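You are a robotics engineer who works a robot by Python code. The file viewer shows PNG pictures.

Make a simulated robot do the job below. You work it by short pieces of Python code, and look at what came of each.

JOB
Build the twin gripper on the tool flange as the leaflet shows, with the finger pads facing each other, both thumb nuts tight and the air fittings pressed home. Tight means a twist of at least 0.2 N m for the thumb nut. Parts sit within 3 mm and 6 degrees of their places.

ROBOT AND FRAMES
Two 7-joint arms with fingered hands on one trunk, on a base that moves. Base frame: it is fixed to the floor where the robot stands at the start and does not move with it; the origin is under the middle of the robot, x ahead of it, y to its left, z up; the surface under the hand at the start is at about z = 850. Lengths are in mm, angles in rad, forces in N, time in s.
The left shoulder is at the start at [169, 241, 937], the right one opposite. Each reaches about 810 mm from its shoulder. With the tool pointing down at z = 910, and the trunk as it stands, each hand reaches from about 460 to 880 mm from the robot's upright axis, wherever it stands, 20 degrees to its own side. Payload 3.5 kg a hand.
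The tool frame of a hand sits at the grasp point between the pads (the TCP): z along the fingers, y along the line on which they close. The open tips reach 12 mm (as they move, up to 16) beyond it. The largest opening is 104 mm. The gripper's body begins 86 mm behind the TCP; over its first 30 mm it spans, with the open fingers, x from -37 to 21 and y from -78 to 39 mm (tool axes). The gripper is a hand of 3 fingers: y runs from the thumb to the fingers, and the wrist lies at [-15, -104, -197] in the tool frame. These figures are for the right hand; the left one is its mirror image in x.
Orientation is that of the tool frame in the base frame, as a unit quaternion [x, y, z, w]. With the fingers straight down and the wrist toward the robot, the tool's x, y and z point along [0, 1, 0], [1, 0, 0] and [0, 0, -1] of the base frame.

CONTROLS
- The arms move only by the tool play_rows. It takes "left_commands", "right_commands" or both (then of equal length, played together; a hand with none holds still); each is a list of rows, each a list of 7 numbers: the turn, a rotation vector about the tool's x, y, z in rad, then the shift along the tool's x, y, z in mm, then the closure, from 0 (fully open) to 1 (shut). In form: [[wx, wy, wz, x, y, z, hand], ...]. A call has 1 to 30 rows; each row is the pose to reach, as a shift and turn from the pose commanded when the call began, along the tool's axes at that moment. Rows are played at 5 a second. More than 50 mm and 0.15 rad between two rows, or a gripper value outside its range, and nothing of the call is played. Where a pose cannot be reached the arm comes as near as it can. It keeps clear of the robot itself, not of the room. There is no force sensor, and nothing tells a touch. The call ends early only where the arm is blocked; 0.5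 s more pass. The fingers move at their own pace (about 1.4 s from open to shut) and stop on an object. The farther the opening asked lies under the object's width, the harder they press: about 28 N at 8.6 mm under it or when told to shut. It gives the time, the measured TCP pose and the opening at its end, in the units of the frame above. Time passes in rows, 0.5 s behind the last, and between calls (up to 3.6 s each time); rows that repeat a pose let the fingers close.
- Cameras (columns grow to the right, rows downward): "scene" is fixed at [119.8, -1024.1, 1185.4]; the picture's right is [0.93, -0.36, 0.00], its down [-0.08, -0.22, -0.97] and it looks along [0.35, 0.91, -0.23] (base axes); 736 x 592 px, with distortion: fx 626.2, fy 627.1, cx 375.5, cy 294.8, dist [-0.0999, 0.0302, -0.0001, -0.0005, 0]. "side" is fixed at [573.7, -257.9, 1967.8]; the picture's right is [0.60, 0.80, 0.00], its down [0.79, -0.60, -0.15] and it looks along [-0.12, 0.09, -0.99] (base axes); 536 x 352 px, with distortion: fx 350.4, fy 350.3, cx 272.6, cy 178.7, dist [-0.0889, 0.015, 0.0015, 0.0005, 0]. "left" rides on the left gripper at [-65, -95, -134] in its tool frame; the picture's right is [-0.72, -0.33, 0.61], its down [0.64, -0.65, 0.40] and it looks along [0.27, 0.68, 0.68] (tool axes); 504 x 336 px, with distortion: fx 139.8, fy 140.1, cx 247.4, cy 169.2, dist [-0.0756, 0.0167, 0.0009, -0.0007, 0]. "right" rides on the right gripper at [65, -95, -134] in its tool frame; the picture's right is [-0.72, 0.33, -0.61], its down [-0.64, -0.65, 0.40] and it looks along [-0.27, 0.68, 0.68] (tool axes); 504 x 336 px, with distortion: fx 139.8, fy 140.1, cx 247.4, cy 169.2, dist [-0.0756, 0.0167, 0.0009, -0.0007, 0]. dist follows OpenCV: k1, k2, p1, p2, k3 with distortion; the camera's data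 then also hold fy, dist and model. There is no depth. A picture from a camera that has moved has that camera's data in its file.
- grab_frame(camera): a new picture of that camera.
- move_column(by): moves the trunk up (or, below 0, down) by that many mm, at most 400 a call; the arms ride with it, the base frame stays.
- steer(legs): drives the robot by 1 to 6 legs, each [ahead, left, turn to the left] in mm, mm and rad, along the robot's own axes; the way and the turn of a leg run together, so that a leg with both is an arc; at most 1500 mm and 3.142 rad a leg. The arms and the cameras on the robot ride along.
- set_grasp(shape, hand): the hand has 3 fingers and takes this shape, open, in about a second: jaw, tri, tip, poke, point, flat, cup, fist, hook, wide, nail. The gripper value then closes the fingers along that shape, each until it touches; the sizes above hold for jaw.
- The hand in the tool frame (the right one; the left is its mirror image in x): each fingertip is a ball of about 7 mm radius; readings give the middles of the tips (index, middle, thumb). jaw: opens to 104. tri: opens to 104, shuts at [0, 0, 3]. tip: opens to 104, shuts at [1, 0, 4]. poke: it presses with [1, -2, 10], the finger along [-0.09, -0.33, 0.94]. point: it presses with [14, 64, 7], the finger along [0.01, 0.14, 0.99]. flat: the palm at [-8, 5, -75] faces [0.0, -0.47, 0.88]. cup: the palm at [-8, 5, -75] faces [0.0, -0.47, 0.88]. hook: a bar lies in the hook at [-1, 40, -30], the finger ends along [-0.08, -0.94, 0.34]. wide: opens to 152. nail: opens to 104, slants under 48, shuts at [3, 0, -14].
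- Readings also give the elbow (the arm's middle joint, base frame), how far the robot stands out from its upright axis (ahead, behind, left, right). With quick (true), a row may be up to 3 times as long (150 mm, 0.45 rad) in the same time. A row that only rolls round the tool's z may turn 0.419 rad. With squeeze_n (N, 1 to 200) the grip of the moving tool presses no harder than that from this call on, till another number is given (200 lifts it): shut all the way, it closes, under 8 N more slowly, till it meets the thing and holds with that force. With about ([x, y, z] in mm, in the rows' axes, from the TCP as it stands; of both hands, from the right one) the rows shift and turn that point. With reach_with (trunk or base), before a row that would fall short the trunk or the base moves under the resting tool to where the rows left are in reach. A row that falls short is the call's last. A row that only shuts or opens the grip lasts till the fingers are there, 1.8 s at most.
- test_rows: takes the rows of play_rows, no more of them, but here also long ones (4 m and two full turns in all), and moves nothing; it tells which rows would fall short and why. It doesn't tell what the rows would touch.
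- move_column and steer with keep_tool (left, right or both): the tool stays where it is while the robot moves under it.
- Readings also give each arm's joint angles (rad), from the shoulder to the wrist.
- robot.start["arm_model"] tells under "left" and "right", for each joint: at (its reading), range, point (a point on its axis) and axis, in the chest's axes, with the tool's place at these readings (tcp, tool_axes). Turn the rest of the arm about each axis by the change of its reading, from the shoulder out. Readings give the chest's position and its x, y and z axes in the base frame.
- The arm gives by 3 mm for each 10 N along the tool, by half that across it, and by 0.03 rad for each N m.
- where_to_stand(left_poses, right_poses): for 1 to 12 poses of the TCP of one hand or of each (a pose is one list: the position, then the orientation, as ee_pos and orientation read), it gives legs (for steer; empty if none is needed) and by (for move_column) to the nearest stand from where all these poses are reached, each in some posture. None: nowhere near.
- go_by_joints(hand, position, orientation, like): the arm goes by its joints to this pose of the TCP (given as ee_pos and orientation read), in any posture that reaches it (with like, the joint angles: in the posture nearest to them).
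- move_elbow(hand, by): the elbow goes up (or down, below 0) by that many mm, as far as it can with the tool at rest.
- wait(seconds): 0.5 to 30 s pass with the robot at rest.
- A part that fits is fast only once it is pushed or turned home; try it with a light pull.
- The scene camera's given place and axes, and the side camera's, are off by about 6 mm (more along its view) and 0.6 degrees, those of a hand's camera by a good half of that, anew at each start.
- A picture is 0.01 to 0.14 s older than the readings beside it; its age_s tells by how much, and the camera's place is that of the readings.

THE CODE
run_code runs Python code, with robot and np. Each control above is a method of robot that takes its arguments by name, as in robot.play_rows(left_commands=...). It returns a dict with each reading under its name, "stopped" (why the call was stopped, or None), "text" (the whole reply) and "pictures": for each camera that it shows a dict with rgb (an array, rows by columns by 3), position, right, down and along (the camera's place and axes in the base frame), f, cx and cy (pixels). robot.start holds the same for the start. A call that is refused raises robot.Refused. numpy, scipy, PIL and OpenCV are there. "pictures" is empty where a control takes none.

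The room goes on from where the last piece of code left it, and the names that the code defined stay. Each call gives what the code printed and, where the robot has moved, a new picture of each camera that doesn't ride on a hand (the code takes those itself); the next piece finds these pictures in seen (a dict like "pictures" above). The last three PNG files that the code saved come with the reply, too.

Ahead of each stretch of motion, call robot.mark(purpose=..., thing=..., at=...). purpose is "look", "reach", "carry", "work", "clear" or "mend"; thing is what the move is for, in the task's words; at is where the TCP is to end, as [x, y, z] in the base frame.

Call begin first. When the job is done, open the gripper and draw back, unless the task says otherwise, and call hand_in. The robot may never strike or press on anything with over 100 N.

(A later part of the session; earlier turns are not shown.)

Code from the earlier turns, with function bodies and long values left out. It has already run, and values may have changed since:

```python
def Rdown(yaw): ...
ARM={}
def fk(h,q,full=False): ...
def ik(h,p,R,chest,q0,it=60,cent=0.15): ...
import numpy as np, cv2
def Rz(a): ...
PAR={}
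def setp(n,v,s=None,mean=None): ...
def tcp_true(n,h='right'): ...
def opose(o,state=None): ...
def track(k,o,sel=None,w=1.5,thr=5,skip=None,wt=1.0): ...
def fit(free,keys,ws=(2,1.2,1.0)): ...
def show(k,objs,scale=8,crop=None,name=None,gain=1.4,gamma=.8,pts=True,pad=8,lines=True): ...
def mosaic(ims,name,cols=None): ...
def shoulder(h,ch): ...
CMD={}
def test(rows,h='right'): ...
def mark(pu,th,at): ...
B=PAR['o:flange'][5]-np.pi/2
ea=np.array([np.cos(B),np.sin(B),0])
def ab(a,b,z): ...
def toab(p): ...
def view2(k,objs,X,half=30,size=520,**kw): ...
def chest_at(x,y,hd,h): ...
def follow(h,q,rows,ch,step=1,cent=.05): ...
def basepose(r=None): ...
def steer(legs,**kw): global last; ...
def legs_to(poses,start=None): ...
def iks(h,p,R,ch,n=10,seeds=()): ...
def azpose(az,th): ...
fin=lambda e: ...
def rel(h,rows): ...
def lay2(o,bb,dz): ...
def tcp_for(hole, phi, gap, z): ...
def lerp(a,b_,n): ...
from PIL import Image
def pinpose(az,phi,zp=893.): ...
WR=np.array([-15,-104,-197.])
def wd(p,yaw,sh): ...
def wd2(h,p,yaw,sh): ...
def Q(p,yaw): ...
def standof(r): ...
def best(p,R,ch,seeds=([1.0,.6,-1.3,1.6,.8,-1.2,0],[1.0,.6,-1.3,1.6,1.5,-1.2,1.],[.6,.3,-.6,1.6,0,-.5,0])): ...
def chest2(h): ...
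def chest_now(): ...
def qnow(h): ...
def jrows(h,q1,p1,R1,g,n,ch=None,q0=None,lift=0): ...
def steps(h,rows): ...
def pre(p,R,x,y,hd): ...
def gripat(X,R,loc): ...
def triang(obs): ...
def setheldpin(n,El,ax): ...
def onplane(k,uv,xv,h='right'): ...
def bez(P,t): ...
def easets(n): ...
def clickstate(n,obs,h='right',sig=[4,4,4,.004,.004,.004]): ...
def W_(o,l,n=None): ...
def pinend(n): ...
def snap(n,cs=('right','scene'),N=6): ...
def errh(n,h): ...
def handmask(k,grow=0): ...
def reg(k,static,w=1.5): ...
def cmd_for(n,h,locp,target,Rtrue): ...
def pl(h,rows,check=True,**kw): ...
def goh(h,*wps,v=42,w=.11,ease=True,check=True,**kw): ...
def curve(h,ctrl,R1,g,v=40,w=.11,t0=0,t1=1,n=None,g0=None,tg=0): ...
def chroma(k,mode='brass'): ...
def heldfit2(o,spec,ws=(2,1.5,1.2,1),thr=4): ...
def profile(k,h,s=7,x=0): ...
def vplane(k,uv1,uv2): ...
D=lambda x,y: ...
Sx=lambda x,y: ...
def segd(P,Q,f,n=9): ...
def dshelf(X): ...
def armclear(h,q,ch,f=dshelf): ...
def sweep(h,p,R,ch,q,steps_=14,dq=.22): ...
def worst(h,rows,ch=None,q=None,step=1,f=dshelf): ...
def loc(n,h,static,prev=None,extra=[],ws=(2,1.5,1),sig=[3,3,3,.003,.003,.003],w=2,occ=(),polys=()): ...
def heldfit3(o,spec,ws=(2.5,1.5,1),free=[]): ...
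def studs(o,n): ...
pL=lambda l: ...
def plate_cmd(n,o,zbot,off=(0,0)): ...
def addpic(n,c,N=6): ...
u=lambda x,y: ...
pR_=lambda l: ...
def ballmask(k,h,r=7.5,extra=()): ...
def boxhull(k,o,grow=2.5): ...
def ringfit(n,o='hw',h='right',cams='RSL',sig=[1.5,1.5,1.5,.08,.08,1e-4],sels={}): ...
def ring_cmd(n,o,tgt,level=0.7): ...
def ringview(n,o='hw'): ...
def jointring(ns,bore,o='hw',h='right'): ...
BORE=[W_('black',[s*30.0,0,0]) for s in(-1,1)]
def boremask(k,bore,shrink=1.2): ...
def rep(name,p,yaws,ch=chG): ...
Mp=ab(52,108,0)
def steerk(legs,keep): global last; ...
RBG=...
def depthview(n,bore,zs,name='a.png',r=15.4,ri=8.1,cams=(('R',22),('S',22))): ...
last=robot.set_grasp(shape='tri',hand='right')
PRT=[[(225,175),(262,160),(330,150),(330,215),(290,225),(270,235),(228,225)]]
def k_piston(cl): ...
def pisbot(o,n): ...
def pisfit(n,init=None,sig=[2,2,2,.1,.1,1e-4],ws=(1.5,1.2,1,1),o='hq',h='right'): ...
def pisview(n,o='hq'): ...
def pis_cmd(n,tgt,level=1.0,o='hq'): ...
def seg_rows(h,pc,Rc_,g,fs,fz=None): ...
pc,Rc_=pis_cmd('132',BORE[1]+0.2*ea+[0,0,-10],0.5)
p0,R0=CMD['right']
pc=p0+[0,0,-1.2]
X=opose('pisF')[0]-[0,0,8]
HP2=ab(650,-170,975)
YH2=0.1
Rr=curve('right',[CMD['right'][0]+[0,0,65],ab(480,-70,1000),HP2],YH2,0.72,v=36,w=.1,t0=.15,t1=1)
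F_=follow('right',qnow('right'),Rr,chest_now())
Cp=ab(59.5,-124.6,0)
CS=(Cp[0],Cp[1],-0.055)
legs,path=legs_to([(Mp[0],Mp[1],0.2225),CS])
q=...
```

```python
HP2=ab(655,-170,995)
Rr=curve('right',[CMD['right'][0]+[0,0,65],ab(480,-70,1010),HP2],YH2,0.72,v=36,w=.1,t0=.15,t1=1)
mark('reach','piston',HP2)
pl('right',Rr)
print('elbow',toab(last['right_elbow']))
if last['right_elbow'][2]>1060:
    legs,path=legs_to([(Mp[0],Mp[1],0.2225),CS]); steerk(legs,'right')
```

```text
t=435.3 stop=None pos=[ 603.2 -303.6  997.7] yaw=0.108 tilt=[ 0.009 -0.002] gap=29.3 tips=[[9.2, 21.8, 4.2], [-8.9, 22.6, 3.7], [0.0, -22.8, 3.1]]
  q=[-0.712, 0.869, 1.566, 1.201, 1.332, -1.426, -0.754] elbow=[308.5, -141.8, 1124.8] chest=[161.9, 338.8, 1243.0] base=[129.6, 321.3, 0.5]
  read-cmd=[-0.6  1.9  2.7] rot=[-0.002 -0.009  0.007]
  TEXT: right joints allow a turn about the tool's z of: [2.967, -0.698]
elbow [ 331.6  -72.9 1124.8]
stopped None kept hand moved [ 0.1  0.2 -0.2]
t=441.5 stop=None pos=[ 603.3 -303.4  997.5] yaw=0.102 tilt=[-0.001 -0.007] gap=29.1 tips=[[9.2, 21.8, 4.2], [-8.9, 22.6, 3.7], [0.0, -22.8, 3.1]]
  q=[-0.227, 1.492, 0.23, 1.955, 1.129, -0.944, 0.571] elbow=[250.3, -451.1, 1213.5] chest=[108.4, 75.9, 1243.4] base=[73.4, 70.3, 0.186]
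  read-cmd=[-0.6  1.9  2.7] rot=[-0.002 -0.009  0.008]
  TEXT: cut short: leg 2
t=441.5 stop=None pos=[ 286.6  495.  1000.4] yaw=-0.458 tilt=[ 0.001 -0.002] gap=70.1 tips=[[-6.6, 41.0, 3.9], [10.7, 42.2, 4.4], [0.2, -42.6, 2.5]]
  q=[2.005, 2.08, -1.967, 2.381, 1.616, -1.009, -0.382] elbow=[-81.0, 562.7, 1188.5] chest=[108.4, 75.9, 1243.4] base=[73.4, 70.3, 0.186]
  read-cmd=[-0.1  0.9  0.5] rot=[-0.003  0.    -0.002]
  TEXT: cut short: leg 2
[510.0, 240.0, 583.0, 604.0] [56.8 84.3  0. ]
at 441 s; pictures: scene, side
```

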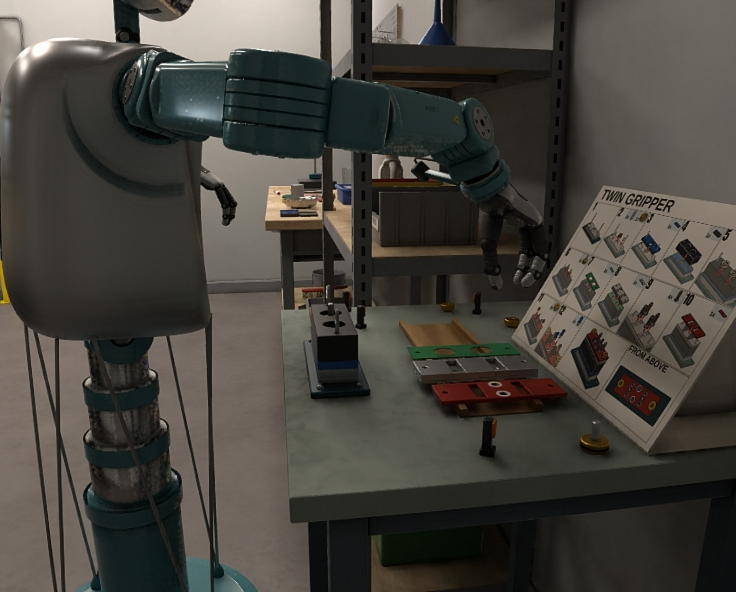

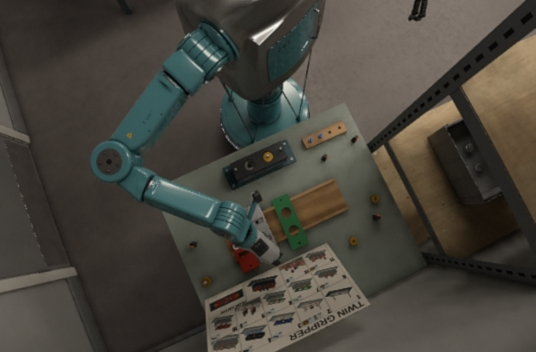

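```python
print([l for l in last['text'].split('\n') if not l.startswith('left_')])
print(ARM['right']['rng'].round(2))
b0,Z0=basepose()
print('pisR now:'); Xp=opose('pisR')[0]
rep('pisR here',Xp-[0,0,6],[-1.2,-.9,-.6,-.3,0],chest_now())
chC=chest_at(*CS,297); rep('pisR at C',Xp-[0,0,6],[-.9,-.6,-.3,0,.3,.6],chC)
p,R=pre(*CMD['right'],*[0,0,0]) if 0 else (None,None)
Z=Rz(CS[2]-np.arctan2(Z0[1,0],Z0[0,0])); pe=np.r_[CS[:2],0]+Z@(CMD['right'][0]-b0); print('hand if it rides along',toab(pe),YH2+CS[2]-.186)
```

```text
['time: 441.5', 'right_ee_pos: [603.3, -303.4, 997.5]', 'right_orientation: [0.67, 0.742, -0.003, 0.002]', 'right_finger_gap: 29.1', 'right_shape: tri', 'right_fingertips: [[9.2, 21.8, 4.2], [-8.9, 22.6, 3.7], [0.0, -22.8, 3.1]]', 'right_joint angles: [-0.227, 1.492, 0.23, 1.955, 1.129, -0.944, 0.571]', 'right_elbow: [250.3, -451.1, 1213.5]', 'trunk travel left (down, up): [-337.0, 418.0]', 'robot x, y, heading: [73.4, 70.3, 0.186]', 'stands out: [510.0, 240.0, 583.0, 604.0]', 'chest position: [108.4, 75.9, 1243.4]', 'chest axes: [[0.9775, 0.1859, -0.1001], [-0.1869, 0.9824, -0.0006], [0.0982, 0.0193, 0.995]]', 'cut short: leg 2']
[[-1.15  2.97]
 [-0.4   2.57]
 [-2.57  2.57]
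 [ 0.03  2.51]
 [-2.86  2.86]
 [-2.01  2.01]
 [-3.    3.  ]]
pisR now:
pisR here -1.2:d480 m0.93 c489 | -0.9:d474 m1.05 c493 | -0.6:d479 m1.00 c495 | -0.3:d493 m1.03 c494 | 0.0:d516 m1.04 c493
pisR at C -0.9:d467 m0.60 c543 | -0.6:d456 m0.80 c559 | -0.3:d455 m0.96 c581 | 0.0:d465 m1.02 c614 | 0.3:d484 m1.13 c639 | 0.6:d509 m1.10 c639
hand if it rides along [ 579.  -515.2  994.8] -0.141
at 441 s; pictures: none, as the robot has not moved
```

```python
legs,path=legs_to([CS]); print(np.round(legs,3))
mark('reach','piston',pe)
steer(legs); print(toab(basepose()[0]),last['stopped'])
snap('135',('right','scene','side'))
a=show('135R',['pisR','red','grey','green','black','f4'],3.6,crop=(0,0,504,336),pts=False); Image.fromarray(a).save('a.png')
```

```text
[[ -55.421 -201.975   -0.243]]
t=443.4 stop=None pos=[ 457.3 -622.4  996.8] yaw=-0.140 tilt=[-0.    -0.006] gap=29.1 tips=[[9.2, 21.8, 4.2], [-8.9, 22.6, 3.7], [0.0, -22.8, 3.1]]
  q=[-0.229, 1.491, 0.232, 1.955, 1.129, -0.944, 0.569] elbow=[78.1, -681.6, 1218.1] chest=[68.2, -139.4, 1242.1] base=[28.0, -135.7, -0.054]
  read-cmd=[-0.1  2.   2.7] rot=[-0.004 -0.008  0.008]
t=443.4 stop=None pos=[ 339.4  227.2 1000.5] yaw=-0.700 tilt=[-0.001 -0.003] gap=70.1 tips=[[-6.6, 41.0, 3.9], [10.7, 42.2, 4.4], [0.2, -42.6, 2.5]]
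  q=[2.005, 2.08, -1.967, 2.379, 1.616, -1.009, -0.382] elbow=[-0.7, 380.6, 1191.4] chest=[68.2, -139.4, 1242.1] base=[28.0, -135.7, -0.054]
  read-cmd=[0.1 0.9 0.5] rot=[-0.003  0.001 -0.002]
[510.0, 240.0, 581.0, 605.0]
[  56.2 -126.6    0. ] None
at 443 s; pictures: scene, side, a.png
```

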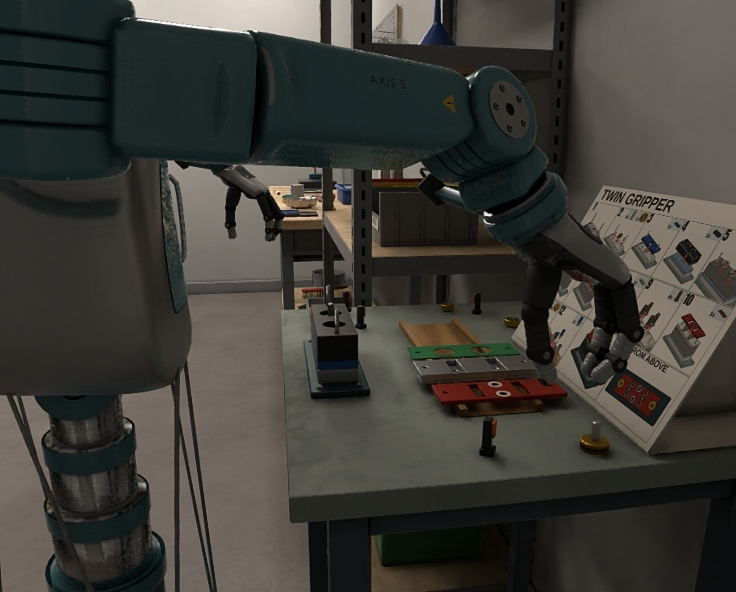

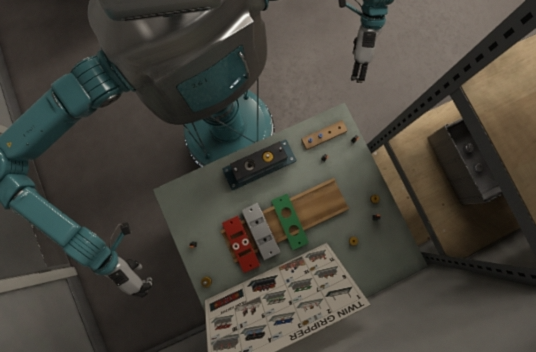

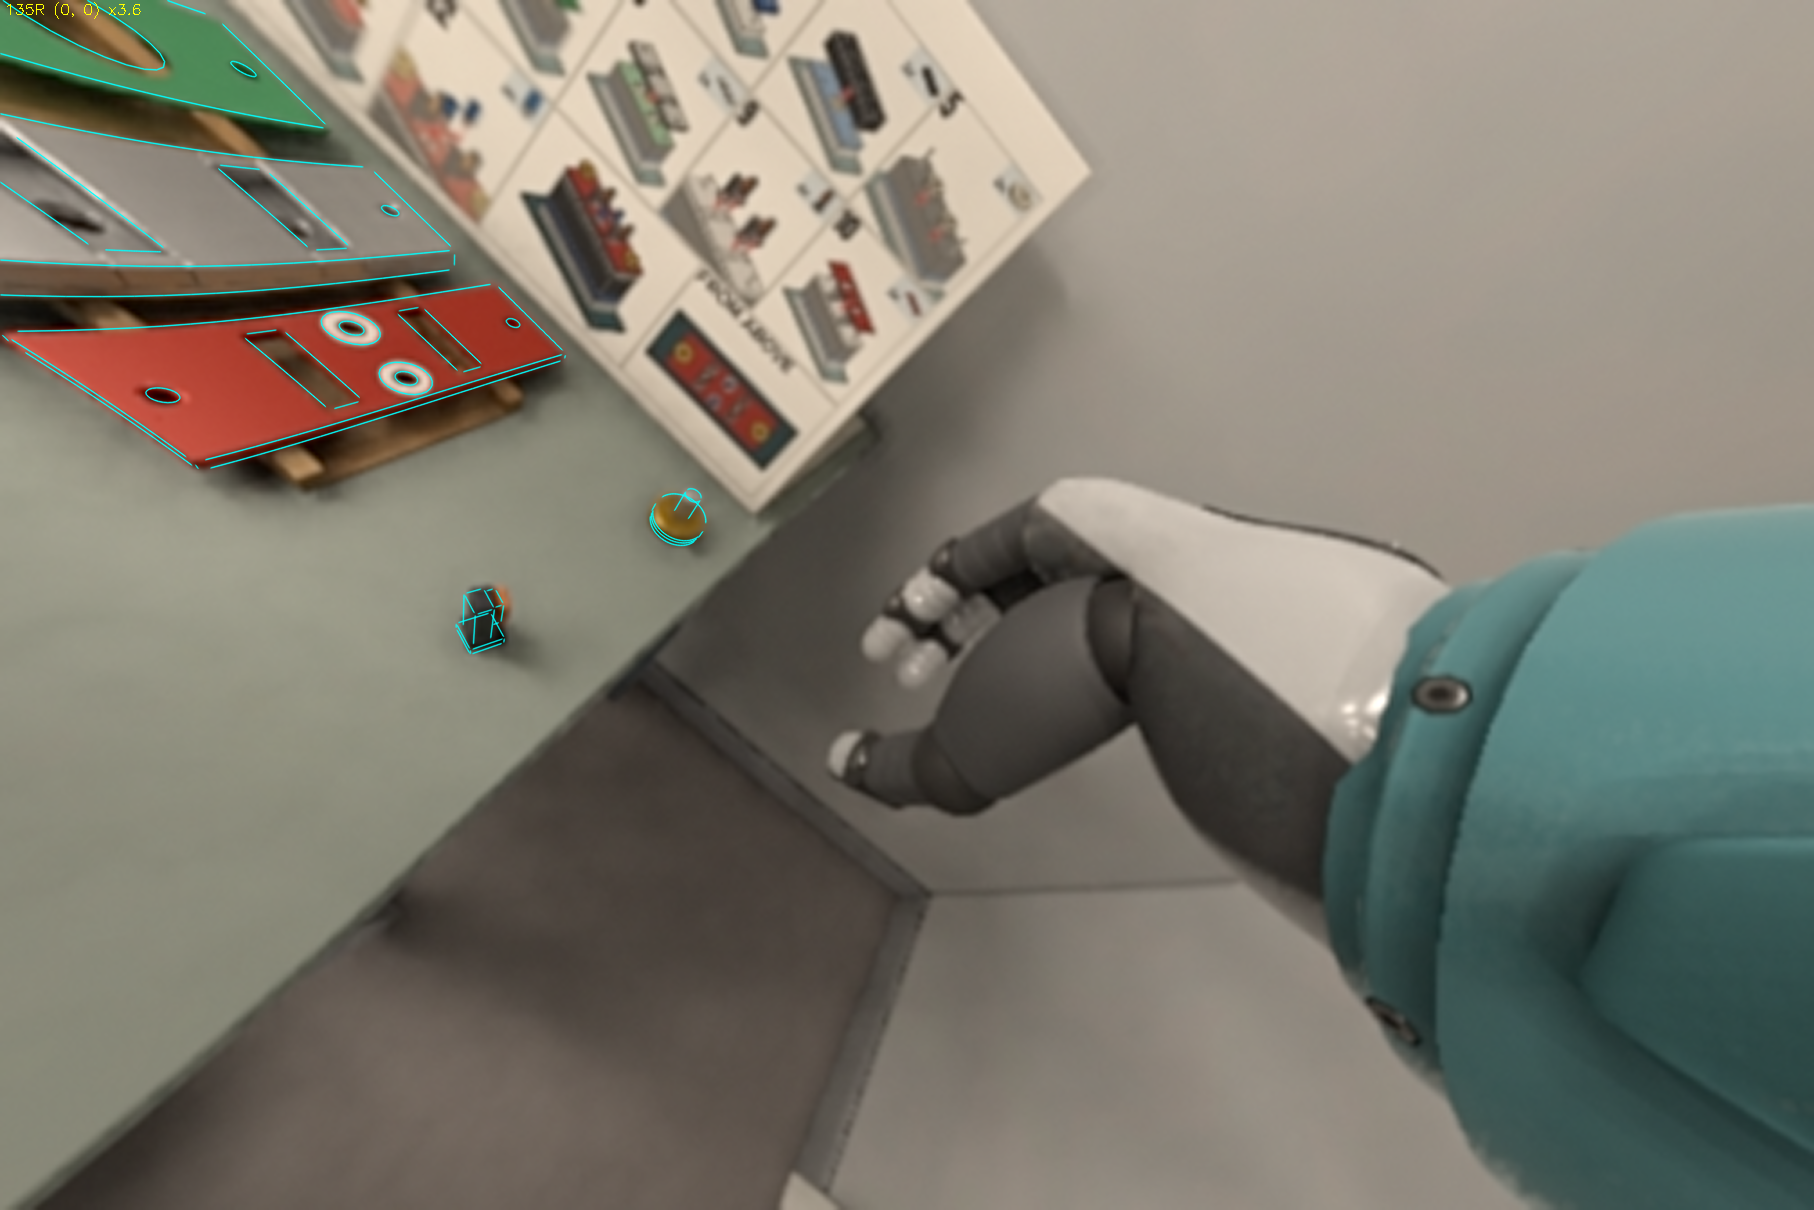

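```python
RC={'red':dict(sel='t|h|po|sA|sB'),'grey':dict(sel='t|h'),'green':dict(sel='t-y|t\\+x|h')}
loc('135','right',RC,w=3,ws=(3,2,1.5,1))
track('135R','pisR',sel='otf|obn|os',w=2)
setp('o:pisR',PAR['o:pisR'],[1,1,.5,1e-4,1e-4,1e-4]); fit(['o:pisR'],[('122S','pisR'),('122D','pisR'),('135R','pisR')],ws=(1.5,1)); Xp=opose('pisR')[0]; print(Xp)
YW=-0.15
pc,Rc_=cmd_for('135','right',[0,1.8,-3],Xp,Rdown(YW))
rows=curve('right',[np.r_[pc[:2]*.7+CMD['right'][0][:2]*.3,975],pc+[0,0,45],pc],Rc_,0.72,v=34)
print(len(rows),steps('right',rows),test(rows)); print([toab(r[0]).round(0).tolist() for r in rows])
mark('reach','piston',pc)
pl('right',rows,squeeze_n=8)
snap('136',('right','scene'))
loc('136','right',dict(RC,pisR=dict(sel='obn|otf|os')),prev='135',w=2.5,ws=(2.5,2,1.5,1))
tp,tR=tcp_true('136'); print('rod top in tool',tR.T@(Xp-tp))
mosaic([view2('136S',['pisR'],Xp-[0,0,8],half=40,size=900,gain=2,pts=False),view2('136R',['pisR'],Xp-[0,0,10],half=35,size=900,gain=2)],'a.png')
```

```text
true 135 right [ 457.12 -623.65  997.16] true-cmd [-0.31  0.72  3.06] [-0.003 -0.008  0.008] n [ 0.168 -0.505 -0.069  0.002 -0.001  0.   ] sd [0.21 0.16 0.28]
[ 581.12  -525.312  885.584]
8 (np.float64(29.918274374891148), np.float64(0.0015756279136496945)) True
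[[589.0, -501.0, 991.0], [607.0, -479.0, 984.0], [625.0, -457.0, 974.0], [642.0, -436.0, 961.0], [657.0, -417.0, 944.0], [670.0, -401.0, 922.0], [677.0, -392.0, 894.0], [678.0, -390.0, 880.0]]
t=445.9 stop=None pos=[ 578.9 -524.9  882.8] yaw=-0.149 tilt=[0. 0.] gap=29.1 tips=[[9.2, 21.8, 4.2], [-8.9, 22.6, 3.7], [0.0, -22.8, 3.1]]
  q=[-1.18, 2.41, 0.466, 1.545, 0.757, -0.379, 1.665] elbow=[293.1, -585.1, 1284.9] chest=[65.5, -138.0, 1245.0] base=[27.9, -136.2, -0.054]
  read-cmd=[-0.7  0.9  3.3] rot=[-0.003 -0.008  0.009]
  TEXT: right joints allow a turn about the tool's z of: [0.349, -0.698]
true 136 right [ 580.28 -523.56  881.48] true-cmd [0.64 2.2  1.96] [ 0.001 -0.013  0.012] n [ 1.236  2.118 -1.049  0.005 -0.006  0.003] sd [0.13 0.06 0.17]
rod top in tool [-1.591  1.103 -4.107]
at 446 s; pictures: scene, side, a.png
```

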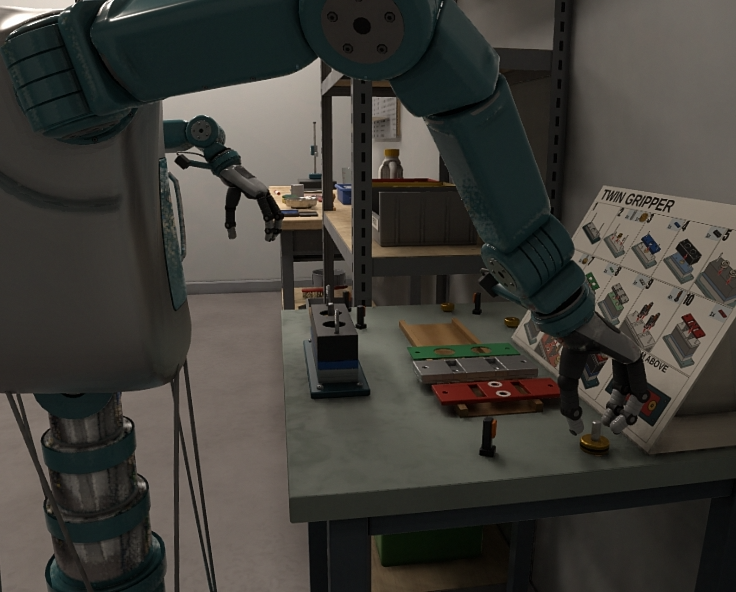

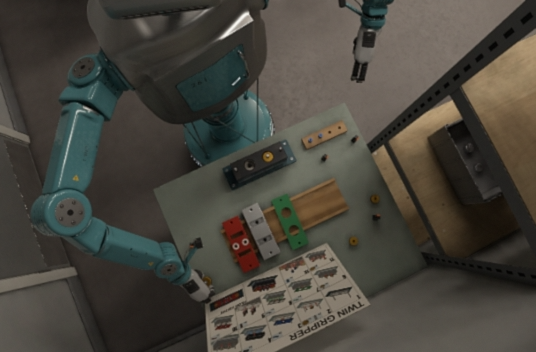

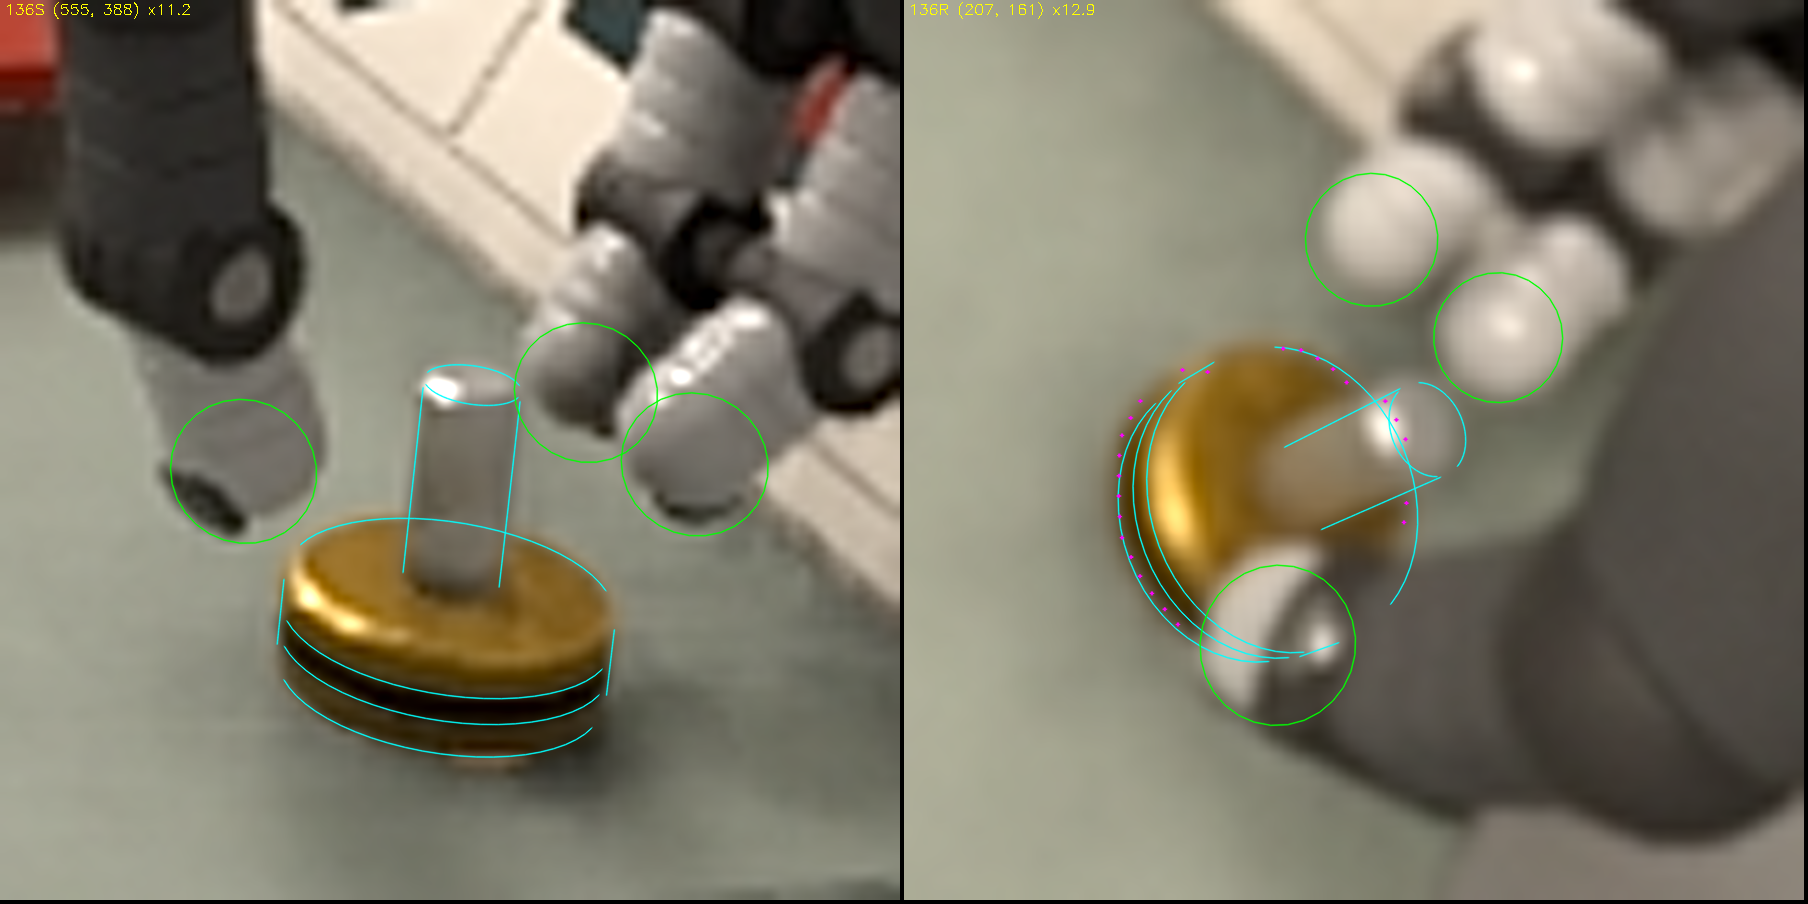

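```python
pc,Rc_=cmd_for('136','right',[-0.3,1.8,-6.0],Xp,Rdown(YW)); print(pc-CMD['right'][0])
sv_=CMD['right']; 
tg=BORE[0]+[0,0,36]
def carry_rows(yaw,ctrl=None):
    global CMD
    c0=CMD['right']; CMD['right']=(pc+[0,0,25],Rc_)
    r=curve('right',ctrl or [pc+[-15,0,80],ab(600,-220,990),ab(450,-115,1010),tg],yaw,1.0,v=34,w=.09); CMD['right']=c0
    return [(pc,Rc_,1.),(pc+[0,0,25],Rc_,1.)]+r
for y in (B,0.1,0.4):
    rows=carry_rows(y); print(y,len(rows),test(rows))
    F_=follow('right',qnow('right'),rows,chest_now()); print([(round(f[1],1),round(f[2],2)) for f in F_][::2],F_[-1][0].round(2))
```

```text
[-0.896 -1.186 -1.896]
TEST: right hand would fall short: row 12, 13, 14, 15, 16 (row 12: joint 1, 2 at its end (1 is at the shoulder); short by 23.0 mm and 0.0 rad; another posture of the arm reaches the last pose; with reach_with the robot looks for a place from which the rows are in reach)
-0.2144131388750592 16 False
[(np.float64(24.4), np.float64(0.0)), (np.float64(0.0), np.float64(0.08)), (np.float64(0.0), np.float64(0.16)), (np.float64(0.0), np.float64(0.15)), (np.float64(0.0), np.float64(0.07)), (np.float64(9.5), np.float64(0.0)), (np.float64(104.9), np.float64(0.0)), (np.float64(225.7), np.float64(0.0))] [-1.15  2.57  1.12  2.42  0.92 -1.64  2.46]
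TEST: right hand would fall short: row 13, 14, 15, 16 (row 13: joint 1, 2 at its end (1 is at the shoulder); short by 23.0 mm and 0.017 rad; another posture of the arm reaches the last pose; with reach_with the robot looks for a place from which the rows are in reach)
0.1 16 False
[(np.float64(24.4), np.float64(0.0)), (np.float64(0.0), np.float64(0.08)), (np.float64(0.0), np.float64(0.17)), (np.float64(0.0), np.float64(0.17)), (np.float64(0.0), np.float64(0.11)), (np.float64(0.0), np.float64(0.02)), (np.float64(45.8), np.float64(0.0)), (np.float64(159.6), np.float64(0.0))] [-1.15  2.57  1.06  2.44  0.75 -1.44  2.14]
TEST: right hand would fall short: row 14, 15, 16 (row 14: joint 1, 2 at its end (1 is at the shoulder); short by 21.0 mm and 0.017 rad; another posture of the arm reaches the last pose; with reach_with the robot looks for a place from which the rows are in reach)
0.4 16 False
[(np.float64(24.4), np.float64(0.0)), (np.float64(0.0), np.float64(0.09)), (np.float64(0.0), np.float64(0.18)), (np.float64(0.0), np.float64(0.19)), (np.float64(0.0), np.float64(0.14)), (np.float64(0.0), np.float64(0.06)), (np.float64(7.9), np.float64(0.0)), (np.float64(92.5), np.float64(0.0))] [-1.15  2.57  1.    2.43  0.64 -1.18  1.85]
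at 446 s; pictures: scene, side
```

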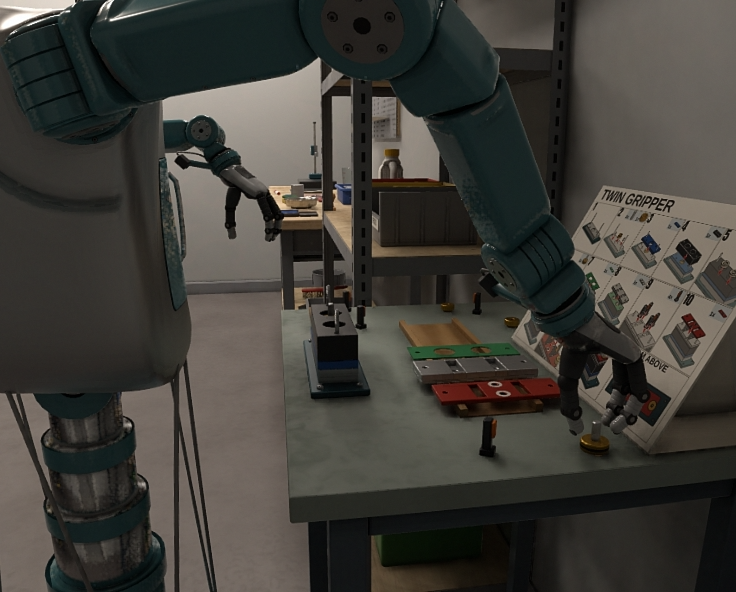

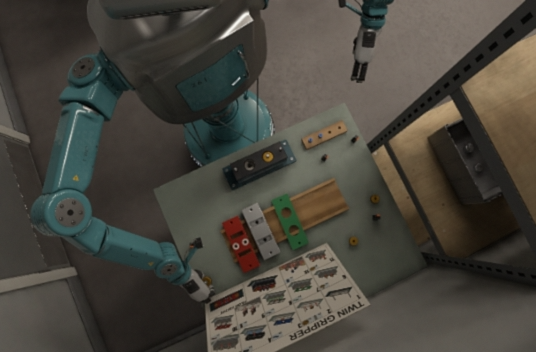

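```python
ch=chest_now()
def simj(q0,q1,n=10,h='right'):
    out=[]
    for t in np.linspace(0,1,n+1):
        q=q0+(q1-q0)*t; p,R,pts,_=fk(h,q,True); p=ch[0]+ch[1]@p; R=ch[1]@R; e=ch[0]+ch[1]@pts[3]
        out.append((toab(p).round(0).tolist(),round(float(np.arccos(-R[2,2])),2),round(float(np.arctan2(R[1,1],R[0,1])),2),toab(e).round(0).tolist()))
    return out
for P1,y1,P2,y2 in [(ab(640,-400,960),-.15,ab(500,-300,985),-.15),(ab(540,-420,975),-.15,ab(490,-330,985),-.15)]:
    rows=curve('right',[CMD['right'][0]+[0,0,60],P1],y1,1.,v=20); q0=follow('right',qnow('right'),rows,ch)[-1][0]
    print('q0',q0.round(2))
    qa=q0.copy(); qa[0]+=np.pi; qa[1]=np.pi-qa[1]; qa[2]-=np.pi
    for sd in (qa,[1.3,.9,-1.6,2.1,.7,-1.,1.5]):
        s=iks('right',P2,Rdown(y2),ch,0,[sd])
        if s:
            print(' q1',s[0]); 
            for o in simj(q0,s[0][1],6): print('   ',o)
```

```text
q0 [-0.87  2.24  0.4   1.83  0.93 -0.52  1.44]
 q1 (np.float64(0.08), array([ 1.33,  1.16, -1.46,  2.44,  0.69, -1.43,  1.43]), array([ 199., -651., 1197.]), 4)
    ([640.0, -400.0, 960.0], 0.0, -0.15, [363.0, -553.0, 1333.0])
    ([611.0, -512.0, 992.0], 0.1, -0.39, [298.0, -599.0, 1347.0])
    ([563.0, -555.0, 985.0], 0.07, -0.56, [245.0, -633.0, 1321.0])
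    ([530.0, -529.0, 959.0], 0.04, -0.62, [221.0, -649.0, 1271.0])
    ([516.0, -455.0, 944.0], 0.11, -0.54, [234.0, -646.0, 1220.0])
    ([510.0, -368.0, 955.0], 0.12, -0.37, [276.0, -626.0, 1191.0])
    ([500.0, -300.0, 986.0], 0.0, -0.15, [332.0, -594.0, 1197.0])
 q1 (np.float64(0.08), array([ 1.28,  1.15, -1.41,  2.44,  0.69, -1.44,  1.41]), array([ 197., -651., 1191.]), 4)
    ([640.0, -400.0, 960.0], 0.0, -0.15, [363.0, -553.0, 1333.0])
    ([610.0, -511.0, 991.0], 0.09, -0.38, [299.0, -599.0, 1346.0])
    ([563.0, -553.0, 983.0], 0.07, -0.55, [246.0, -633.0, 1320.0])
    ([529.0, -527.0, 957.0], 0.04, -0.61, [222.0, -648.0, 1270.0])
    ([515.0, -454.0, 942.0], 0.11, -0.53, [234.0, -646.0, 1218.0])
    ([508.0, -367.0, 954.0], 0.12, -0.36, [276.0, -626.0, 1187.0])
    ([498.0, -297.0, 984.0], 0.01, -0.14, [332.0, -593.0, 1191.0])
q0 [-0.48  1.91  0.14  2.24  0.76 -0.76  1.39]
 q1 (np.float64(0.03), array([ 1.26,  1.29, -1.41,  2.48,  0.69, -1.36,  1.37]), array([ 161., -666., 1204.]), 4)
    ([540.0, -420.0, 975.0], 0.0, -0.15, [276.0, -622.0, 1315.0])
    ([527.0, -452.0, 978.0], 0.01, -0.27, [244.0, -638.0, 1299.0])
    ([512.0, -455.0, 972.0], 0.02, -0.35, [226.0, -647.0, 1272.0])
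    ([502.0, -435.0, 966.0], 0.06, -0.37, [224.0, -649.0, 1242.0])
    ([496.0, -400.0, 964.0], 0.08, -0.33, [239.0, -644.0, 1216.0])
    ([492.0, -362.0, 970.0], 0.07, -0.25, [266.0, -633.0, 1201.0])
    ([490.0, -331.0, 983.0], 0.01, -0.15, [299.0, -617.0, 1203.0])
 q1 (np.float64(0.03), array([ 1.19,  1.29, -1.33,  2.48,  0.69, -1.37,  1.36]), array([ 160., -666., 1198.]), 4)
    ([540.0, -420.0, 975.0], 0.0, -0.15, [276.0, -622.0, 1315.0])
    ([527.0, -451.0, 978.0], 0.01, -0.27, [245.0, -638.0, 1299.0])
    ([513.0, -454.0, 973.0], 0.02, -0.35, [227.0, -647.0, 1272.0])
    ([503.0, -436.0, 967.0], 0.05, -0.37, [225.0, -649.0, 1242.0])
    ([497.0, -402.0, 966.0], 0.08, -0.33, [238.0, -644.0, 1215.0])
    ([494.0, -364.0, 972.0], 0.07, -0.26, [264.0, -633.0, 1199.0])
    ([491.0, -331.0, 984.0], 0.0, -0.16, [297.0, -617.0, 1198.0])
at 446 s; pictures: none, as the robot has not moved
```

```python
for P1,y1,P2,y2 in [(ab(575,-390,970),.3,ab(495,-260,985),.3),(ab(560,-380,970),.5,ab(490,-250,985),.3),(ab(545,-375,965),.6,ab(485,-240,985),.4)]:
    rows=curve('right',[CMD['right'][0]+[0,0,70],P1],y1,1.,v=20); F_=follow('right',qnow('right'),rows,ch); q0=F_[-1][0]
    print('q0',q0.round(2),test(rows))
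    s=iks('right',P2,Rdown(y2),ch,0,[[1.2,1.0,-1.4,2.3,.9,-1.3,1.]])
    print(' q1',s[0])
    for o in simj(q0,s[0][1],6): print('   ',o)
```

```text
q0 [-0.64  2.1   0.21  2.    1.15 -0.3   0.77] True
 q1 (np.float64(0.13), array([ 1.16,  1.14, -1.26,  2.38,  0.81, -1.2 ,  0.94]), array([ 195., -648., 1177.]), 4)
    ([575.0, -390.0, 970.0], 0.0, 0.3, [317.0, -589.0, 1340.0])
    ([556.0, -450.0, 977.0], 0.03, 0.12, [267.0, -622.0, 1328.0])
    ([533.0, -464.0, 967.0], 0.03, 0.01, [234.0, -642.0, 1293.0])
    ([516.0, -436.0, 953.0], 0.08, -0.02, [224.0, -649.0, 1247.0])
    ([508.0, -380.0, 950.0], 0.12, 0.03, [241.0, -642.0, 1204.0])
    ([502.0, -316.0, 961.0], 0.1, 0.15, [279.0, -622.0, 1178.0])
    ([496.0, -262.0, 984.0], 0.0, 0.3, [328.0, -592.0, 1177.0])
q0 [-0.64  2.05  0.23  2.    1.56 -0.28  0.18] True
 q1 (np.float64(0.12), array([ 1.18,  1.1 , -1.28,  2.4 ,  0.79, -1.24,  0.98]), array([ 204., -644., 1175.]), 4)
    ([560.0, -380.0, 970.0], 0.0, 0.5, [311.0, -597.0, 1332.0])
    ([533.0, -431.0, 970.0], 0.06, 0.33, [263.0, -627.0, 1317.0])
    ([506.0, -438.0, 958.0], 0.11, 0.21, [232.0, -645.0, 1280.0])
    ([490.0, -408.0, 946.0], 0.16, 0.17, [226.0, -649.0, 1234.0])
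    ([485.0, -355.0, 944.0], 0.18, 0.18, [247.0, -638.0, 1194.0])
    ([486.0, -298.0, 959.0], 0.13, 0.24, [288.0, -616.0, 1171.0])
    ([489.0, -249.0, 986.0], 0.0, 0.3, [337.0, -585.0, 1175.0])
q0 [-0.59  2.35 -0.05  2.02  0.93  0.1   0.91] True
 q1 (np.float64(0.12), array([ 1.17,  1.09, -1.27,  2.39,  0.83, -1.19,  0.88]), array([ 206., -642., 1173.]), 4)
    ([545.0, -375.0, 965.0], 0.0, 0.6, [340.0, -543.0, 1388.0])
    ([544.0, -450.0, 981.0], 0.07, 0.33, [278.0, -596.0, 1376.0])
    ([527.0, -473.0, 971.0], 0.05, 0.14, [232.0, -633.0, 1334.0])
    ([513.0, -444.0, 953.0], 0.06, 0.05, [217.0, -649.0, 1274.0])
    ([506.0, -379.0, 946.0], 0.12, 0.09, [235.0, -645.0, 1216.0])
    ([497.0, -302.0, 958.0], 0.11, 0.22, [280.0, -622.0, 1178.0])
    ([484.0, -238.0, 985.0], 0.0, 0.41, [339.0, -583.0, 1172.0])
at 446 s; pictures: scene, side
```

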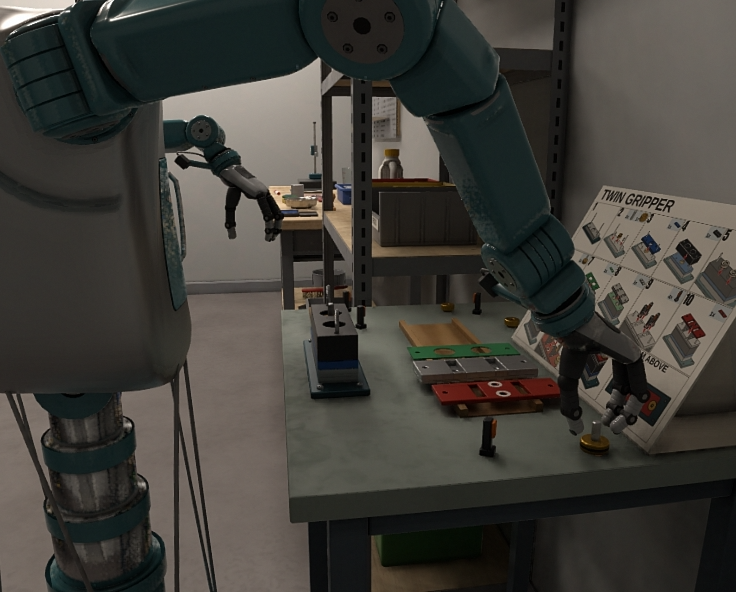

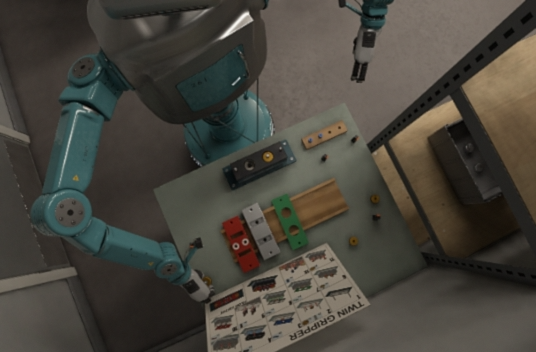

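```python
mark('reach','piston',pc)
pl('right',[(pc,Rc_,.72),(pc,Rc_,1.0)],squeeze_n=8)
P1=ab(560,-372,972)
mark('carry','piston',P1)
rows=[(pc+[0,0,4],Rc_,1.0),(pc+[0,0,13],Rc_,1.0)]
c0=CMD['right']; CMD['right']=rows[-1][:2]; r2=curve('right',[pc+[0,0,75],P1],0.5,1.,v=26,w=.1); CMD['right']=c0
rows+=r2; print(steps('right',rows),[toab(r[0]).round(0).tolist() for r in rows])
pl('right',rows,squeeze_n=8)
snap('137',('right','scene'))
ch=chest_now(); q0=qnow('right')
P2=ab(490,-245,985)
for y2 in (.3,.5):
    qs=q0.copy(); qs[:3]=[1.2,1.05,-1.3]
    s=iks('right',P2,Rdown(y2),ch,0,[qs]); print(' q1',s[0])
    for o in simj(q0,s[0][1],6): print('   ',o)
tp,tR=tcp_true('137')
mosaic([view2('137S',['hq'],tp,half=40,size=800,gain=2,pts=False),view2('137R',['hq'],tp+tR@[0,0,8],half=35,size=800,gain=2,pts=False)],'a.png')
```

```text
t=447.9 stop=None pos=[ 578.8 -524.9  881.2] yaw=-0.156 tilt=[-0.004 -0.008] gap=1.8 tips=[[8.8, 2.6, 3.1], [-9.4, 6.6, 3.6], [1.2, -9.1, 2.5]]
  q=[-1.18, 2.419, 0.457, 1.546, 0.747, -0.391, 1.688] elbow=[295.1, -579.0, 1287.2] chest=[65.5, -138.0, 1245.0] base=[27.9, -136.2, -0.054]
  read-cmd=[0.1 2.  3.6] rot=[-0.007 -0.009  0.006]
  TEXT: right joints allow a turn about the tool's z of: [0.349, -0.698]
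(np.float64(22.433266841591855), np.float64(0.09454060087126094)) [[678.0, -392.0, 882.0], [678.0, -392.0, 891.0], [677.0, -392.0, 902.0], [668.0, -390.0, 922.0], [653.0, -388.0, 938.0], [634.0, -384.0, 950.0], [614.0, -381.0, 959.0], [592.0, -378.0, 965.0], [571.0, -374.0, 970.0], [560.0, -372.0, 972.0]]
t=450.5 stop=None pos=[ 467.3 -480.5  975.1] yaw=0.510 tilt=[ 0.01  -0.003] gap=0.9 tips=[[8.2, 1.9, 3.9], [-9.4, 6.6, 3.6], [1.7, -7.8, 1.5]]
  q=[-0.576, 2.33, 0.0, 2.025, 0.675, 0.0, 1.239] elbow=[214.9, -608.7, 1388.7] chest=[65.6, -138.0, 1245.0] base=[27.9, -136.2, -0.054]
  read-cmd=[-0.7  2.1  3.1] rot=[-0.003 -0.01   0.01 ]
  TEXT: right joints allow a turn about the tool's z of: [2.618, -2.269]
 q1 (np.float64(0.12), array([ 1.27,  1.09, -1.38,  2.4 ,  0.78, -1.22,  1.02]), array([ 212., -642., 1184.]), 4)
    ([557.0, -371.0, 974.0], 0.01, 0.51, [337.0, -547.0, 1387.0])
    ([561.0, -453.0, 995.0], 0.1, 0.22, [273.0, -599.0, 1376.0])
    ([545.0, -481.0, 985.0], 0.11, 0.01, [229.0, -634.0, 1332.0])
    ([531.0, -453.0, 964.0], 0.1, -0.09, [216.0, -650.0, 1272.0])
    ([521.0, -384.0, 954.0], 0.14, -0.05, [237.0, -644.0, 1216.0])
    ([509.0, -305.0, 964.0], 0.12, 0.1, [285.0, -620.0, 1183.0])
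    ([490.0, -243.0, 987.0], 0.01, 0.31, [344.0, -581.0, 1184.0])
 q1 (np.float64(0.16), array([ 1.29,  1.14, -1.39,  2.35,  0.91, -1.06,  0.76]), array([ 201., -649., 1191.]), 4)
    ([557.0, -371.0, 974.0], 0.01, 0.51, [337.0, -547.0, 1387.0])
    ([563.0, -452.0, 998.0], 0.11, 0.25, [273.0, -598.0, 1378.0])
    ([549.0, -482.0, 992.0], 0.12, 0.07, [228.0, -633.0, 1337.0])
    ([535.0, -456.0, 971.0], 0.11, -0.0, [213.0, -650.0, 1279.0])
    ([526.0, -389.0, 960.0], 0.13, 0.06, [232.0, -647.0, 1224.0])
    ([513.0, -309.0, 967.0], 0.12, 0.25, [278.0, -626.0, 1191.0])
    ([491.0, -245.0, 986.0], 0.01, 0.5, [335.0, -591.0, 1192.0])
at 451 s; pictures: scene, side, a.png
```

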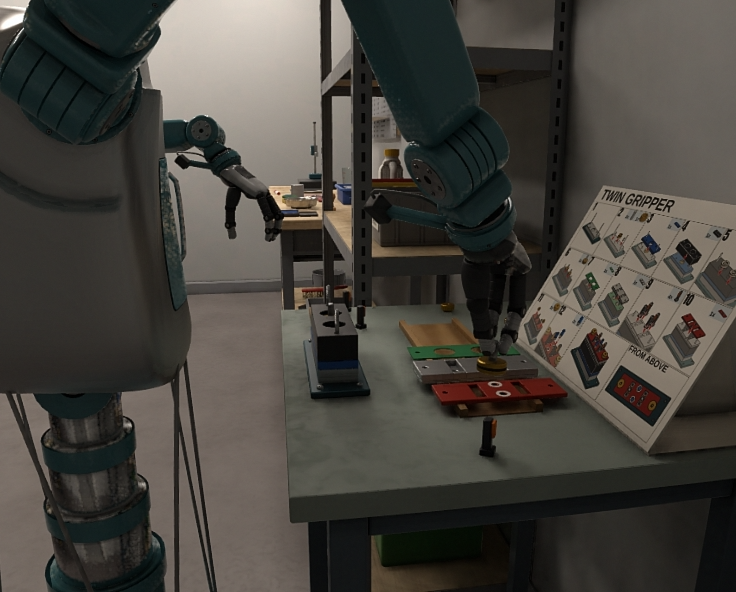

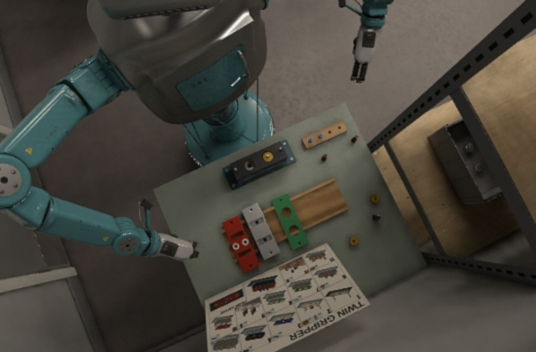

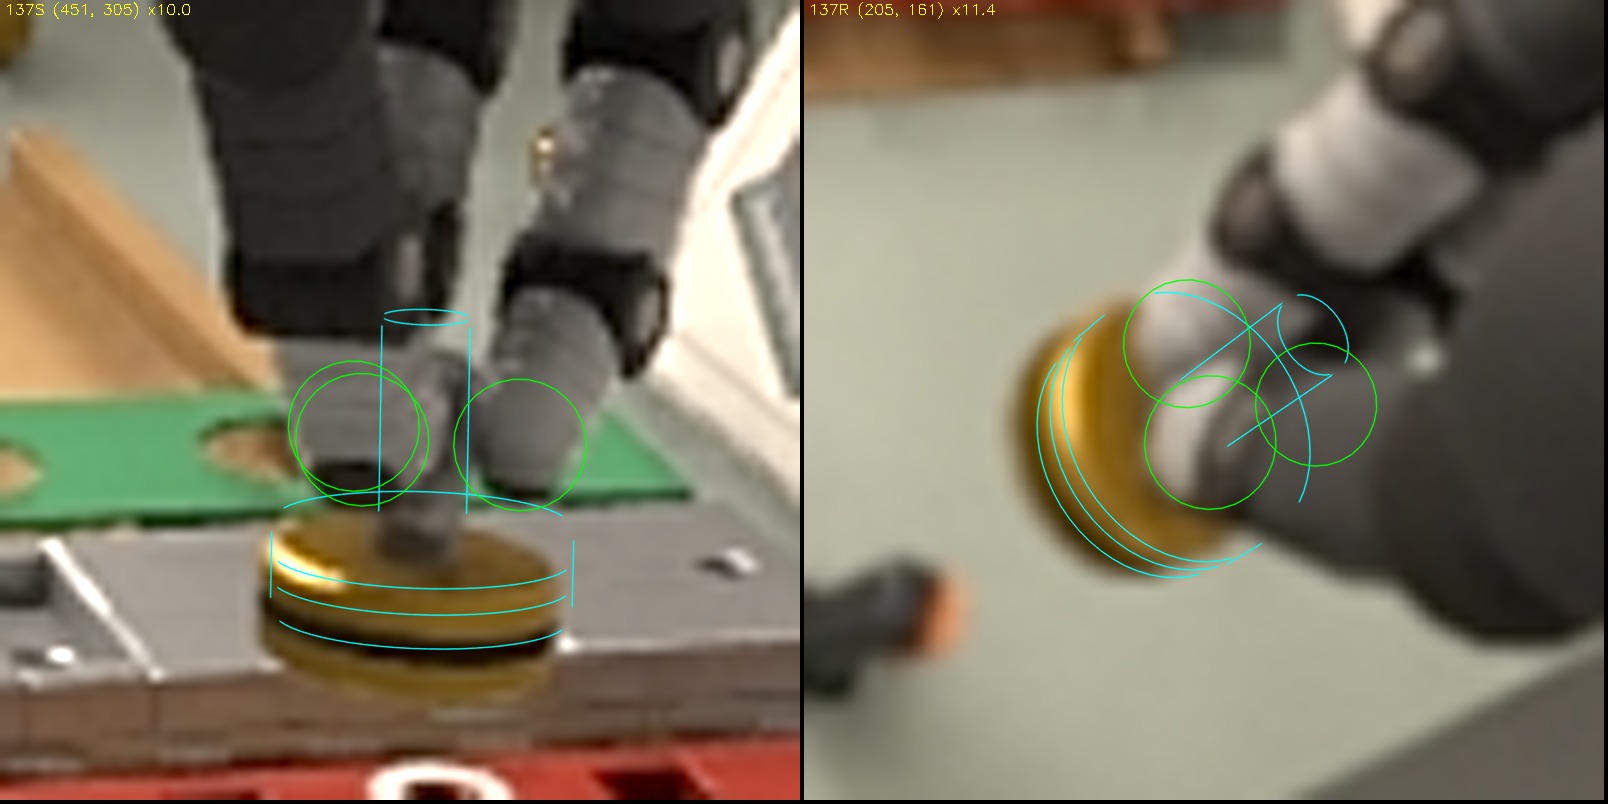

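```python
res=[]
for P2 in [ab(490,-245,985),ab(470,-200,1000),ab(450,-160,1010),ab(430,-130,1010),ab(520,-200,985),ab(470,-270,975)]:
    for y2 in (0,.3,.6,.9,1.2):
        qs=q0.copy(); qs[:]=[1.3,.9,-1.5,2.2,.9,-1.2,.8]
        s=iks('right',P2,Rdown(y2),ch,0,[qs])
        if not s: continue
        for q1,e in sweep('right',P2,Rdown(y2),ch,s[0][1],10,.2):
            rg=ARM['right']['rng']; m=np.minimum(q1-rg[:,0],rg[:,1]-q1).min()
            if m<.1: continue
            o=simj(q0,q1,10); P=np.array([x[0] for x in o])
            res.append((P[:,1].min(),P[:,2].min(),max(x[1] for x in o),toab(P2).round(0).tolist(),y2,q1.round(2),o[-1][3],round(m,2)))
res=[r for r in res if r[1]>940 and r[2]<.3]; res.sort(key=lambda r:-r[0])
for r in res[:14]: print(r)
```

```text
code293:7: RuntimeWarning: invalid value encountered in arccos
  out.append((toab(p).round(0).tolist(),round(float(np.arccos(-R[2,2])),2),round(float(np.arctan2(R[1,1],R[0,1])),2),toab(e).round(0).tolist()))
(np.float64(-443.0), np.float64(949.0), 0.15, [470.0, -270.0, 975.0], 0.6, array([ 0.35,  0.87, -0.31,  2.39,  0.93, -1.43,  0.22]), [263.0, -564.0, 1054.0], np.float64(0.12))
(np.float64(-444.0), np.float64(952.0), 0.14, [470.0, -270.0, 975.0], 0.6, array([ 0.41,  0.97, -0.41,  2.39,  0.95, -1.33,  0.29]), [270.0, -581.0, 1079.0], np.float64(0.12))
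(np.float64(-444.0), np.float64(947.0), 0.17, [470.0, -270.0, 975.0], 0.6, array([ 0.31,  0.75, -0.22,  2.39,  0.9 , -1.53,  0.14]), [257.0, -542.0, 1029.0], np.float64(0.12))
(np.float64(-446.0), np.float64(954.0), 0.14, [470.0, -270.0, 975.0], 0.6, array([ 0.49,  1.05, -0.53,  2.39,  0.97, -1.25,  0.35]), [277.0, -593.0, 1104.0], np.float64(0.12))
(np.float64(-446.0), np.float64(944.0), 0.18, [470.0, -270.0, 975.0], 0.6, array([ 0.28,  0.63, -0.14,  2.39,  0.86, -1.63,  0.06]), [250.0, -516.0, 1006.0], np.float64(0.12))
(np.float64(-448.0), np.float64(943.0), 0.2, [470.0, -270.0, 975.0], 0.6, array([ 0.26,  0.51, -0.07,  2.39,  0.81, -1.72, -0.03]), [245.0, -487.0, 987.0], np.float64(0.12))
(np.float64(-450.0), np.float64(956.0), 0.13, [470.0, -270.0, 975.0], 0.6, array([ 0.59,  1.12, -0.66,  2.39,  0.97, -1.18,  0.4 ]), [283.0, -602.0, 1125.0], np.float64(0.12))
(np.float64(-455.0), np.float64(958.0), 0.13, [470.0, -270.0, 975.0], 0.6, array([ 0.71,  1.17, -0.79,  2.39,  0.98, -1.12,  0.45]), [288.0, -607.0, 1143.0], np.float64(0.12))
(np.float64(-455.0), np.float64(952.0), 0.17, [470.0, -270.0, 975.0], 0.9, array([ 0.45,  0.98, -0.4 ,  2.28,  1.2 , -1.29, -0.1 ]), [276.0, -582.0, 1085.0], np.float64(0.23))
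(np.float64(-455.0), np.float64(949.0), 0.18, [470.0, -270.0, 975.0], 0.9, array([ 0.39,  0.88, -0.29,  2.28,  1.17, -1.4 , -0.14]), [271.0, -565.0, 1060.0], np.float64(0.23))
(np.float64(-456.0), np.float64(946.0), 0.19, [470.0, -270.0, 975.0], 0.9, array([ 0.35,  0.76, -0.2 ,  2.28,  1.13, -1.51, -0.19]), [266.0, -544.0, 1035.0], np.float64(0.23))
(np.float64(-457.0), np.float64(941.0), 0.17, [490.0, -245.0, 985.0], 0.3, array([ 0.49,  0.69, -0.43,  2.39,  0.65, -1.66,  0.52]), [295.0, -516.0, 1030.0], np.float64(0.12))
(np.float64(-457.0), np.float64(949.0), 0.17, [490.0, -245.0, 985.0], 0.6, array([ 0.53,  0.82, -0.45,  2.32,  0.92, -1.46,  0.27]), [298.0, -545.0, 1058.0], np.float64(0.19))
(np.float64(-457.0), np.float64(946.0), 0.18, [490.0, -245.0, 985.0], 0.6, array([ 0.47,  0.71, -0.35,  2.32,  0.88, -1.55,  0.2 ]), [291.0, -525.0, 1034.0], np.float64(0.19))
at 451 s; pictures: none, as the robot has not moved
```

```python
snap('138',('right','scene'))
tp,tR=tcp_true('138')
mosaic([view2(k,[],tp+tR@[0,0,10],half=28,size=470,gain=2,lines=False) for k in('137S','138S','137R','138R')],'a.png',4)
```

```text
at 451 s; pictures: a.png
```

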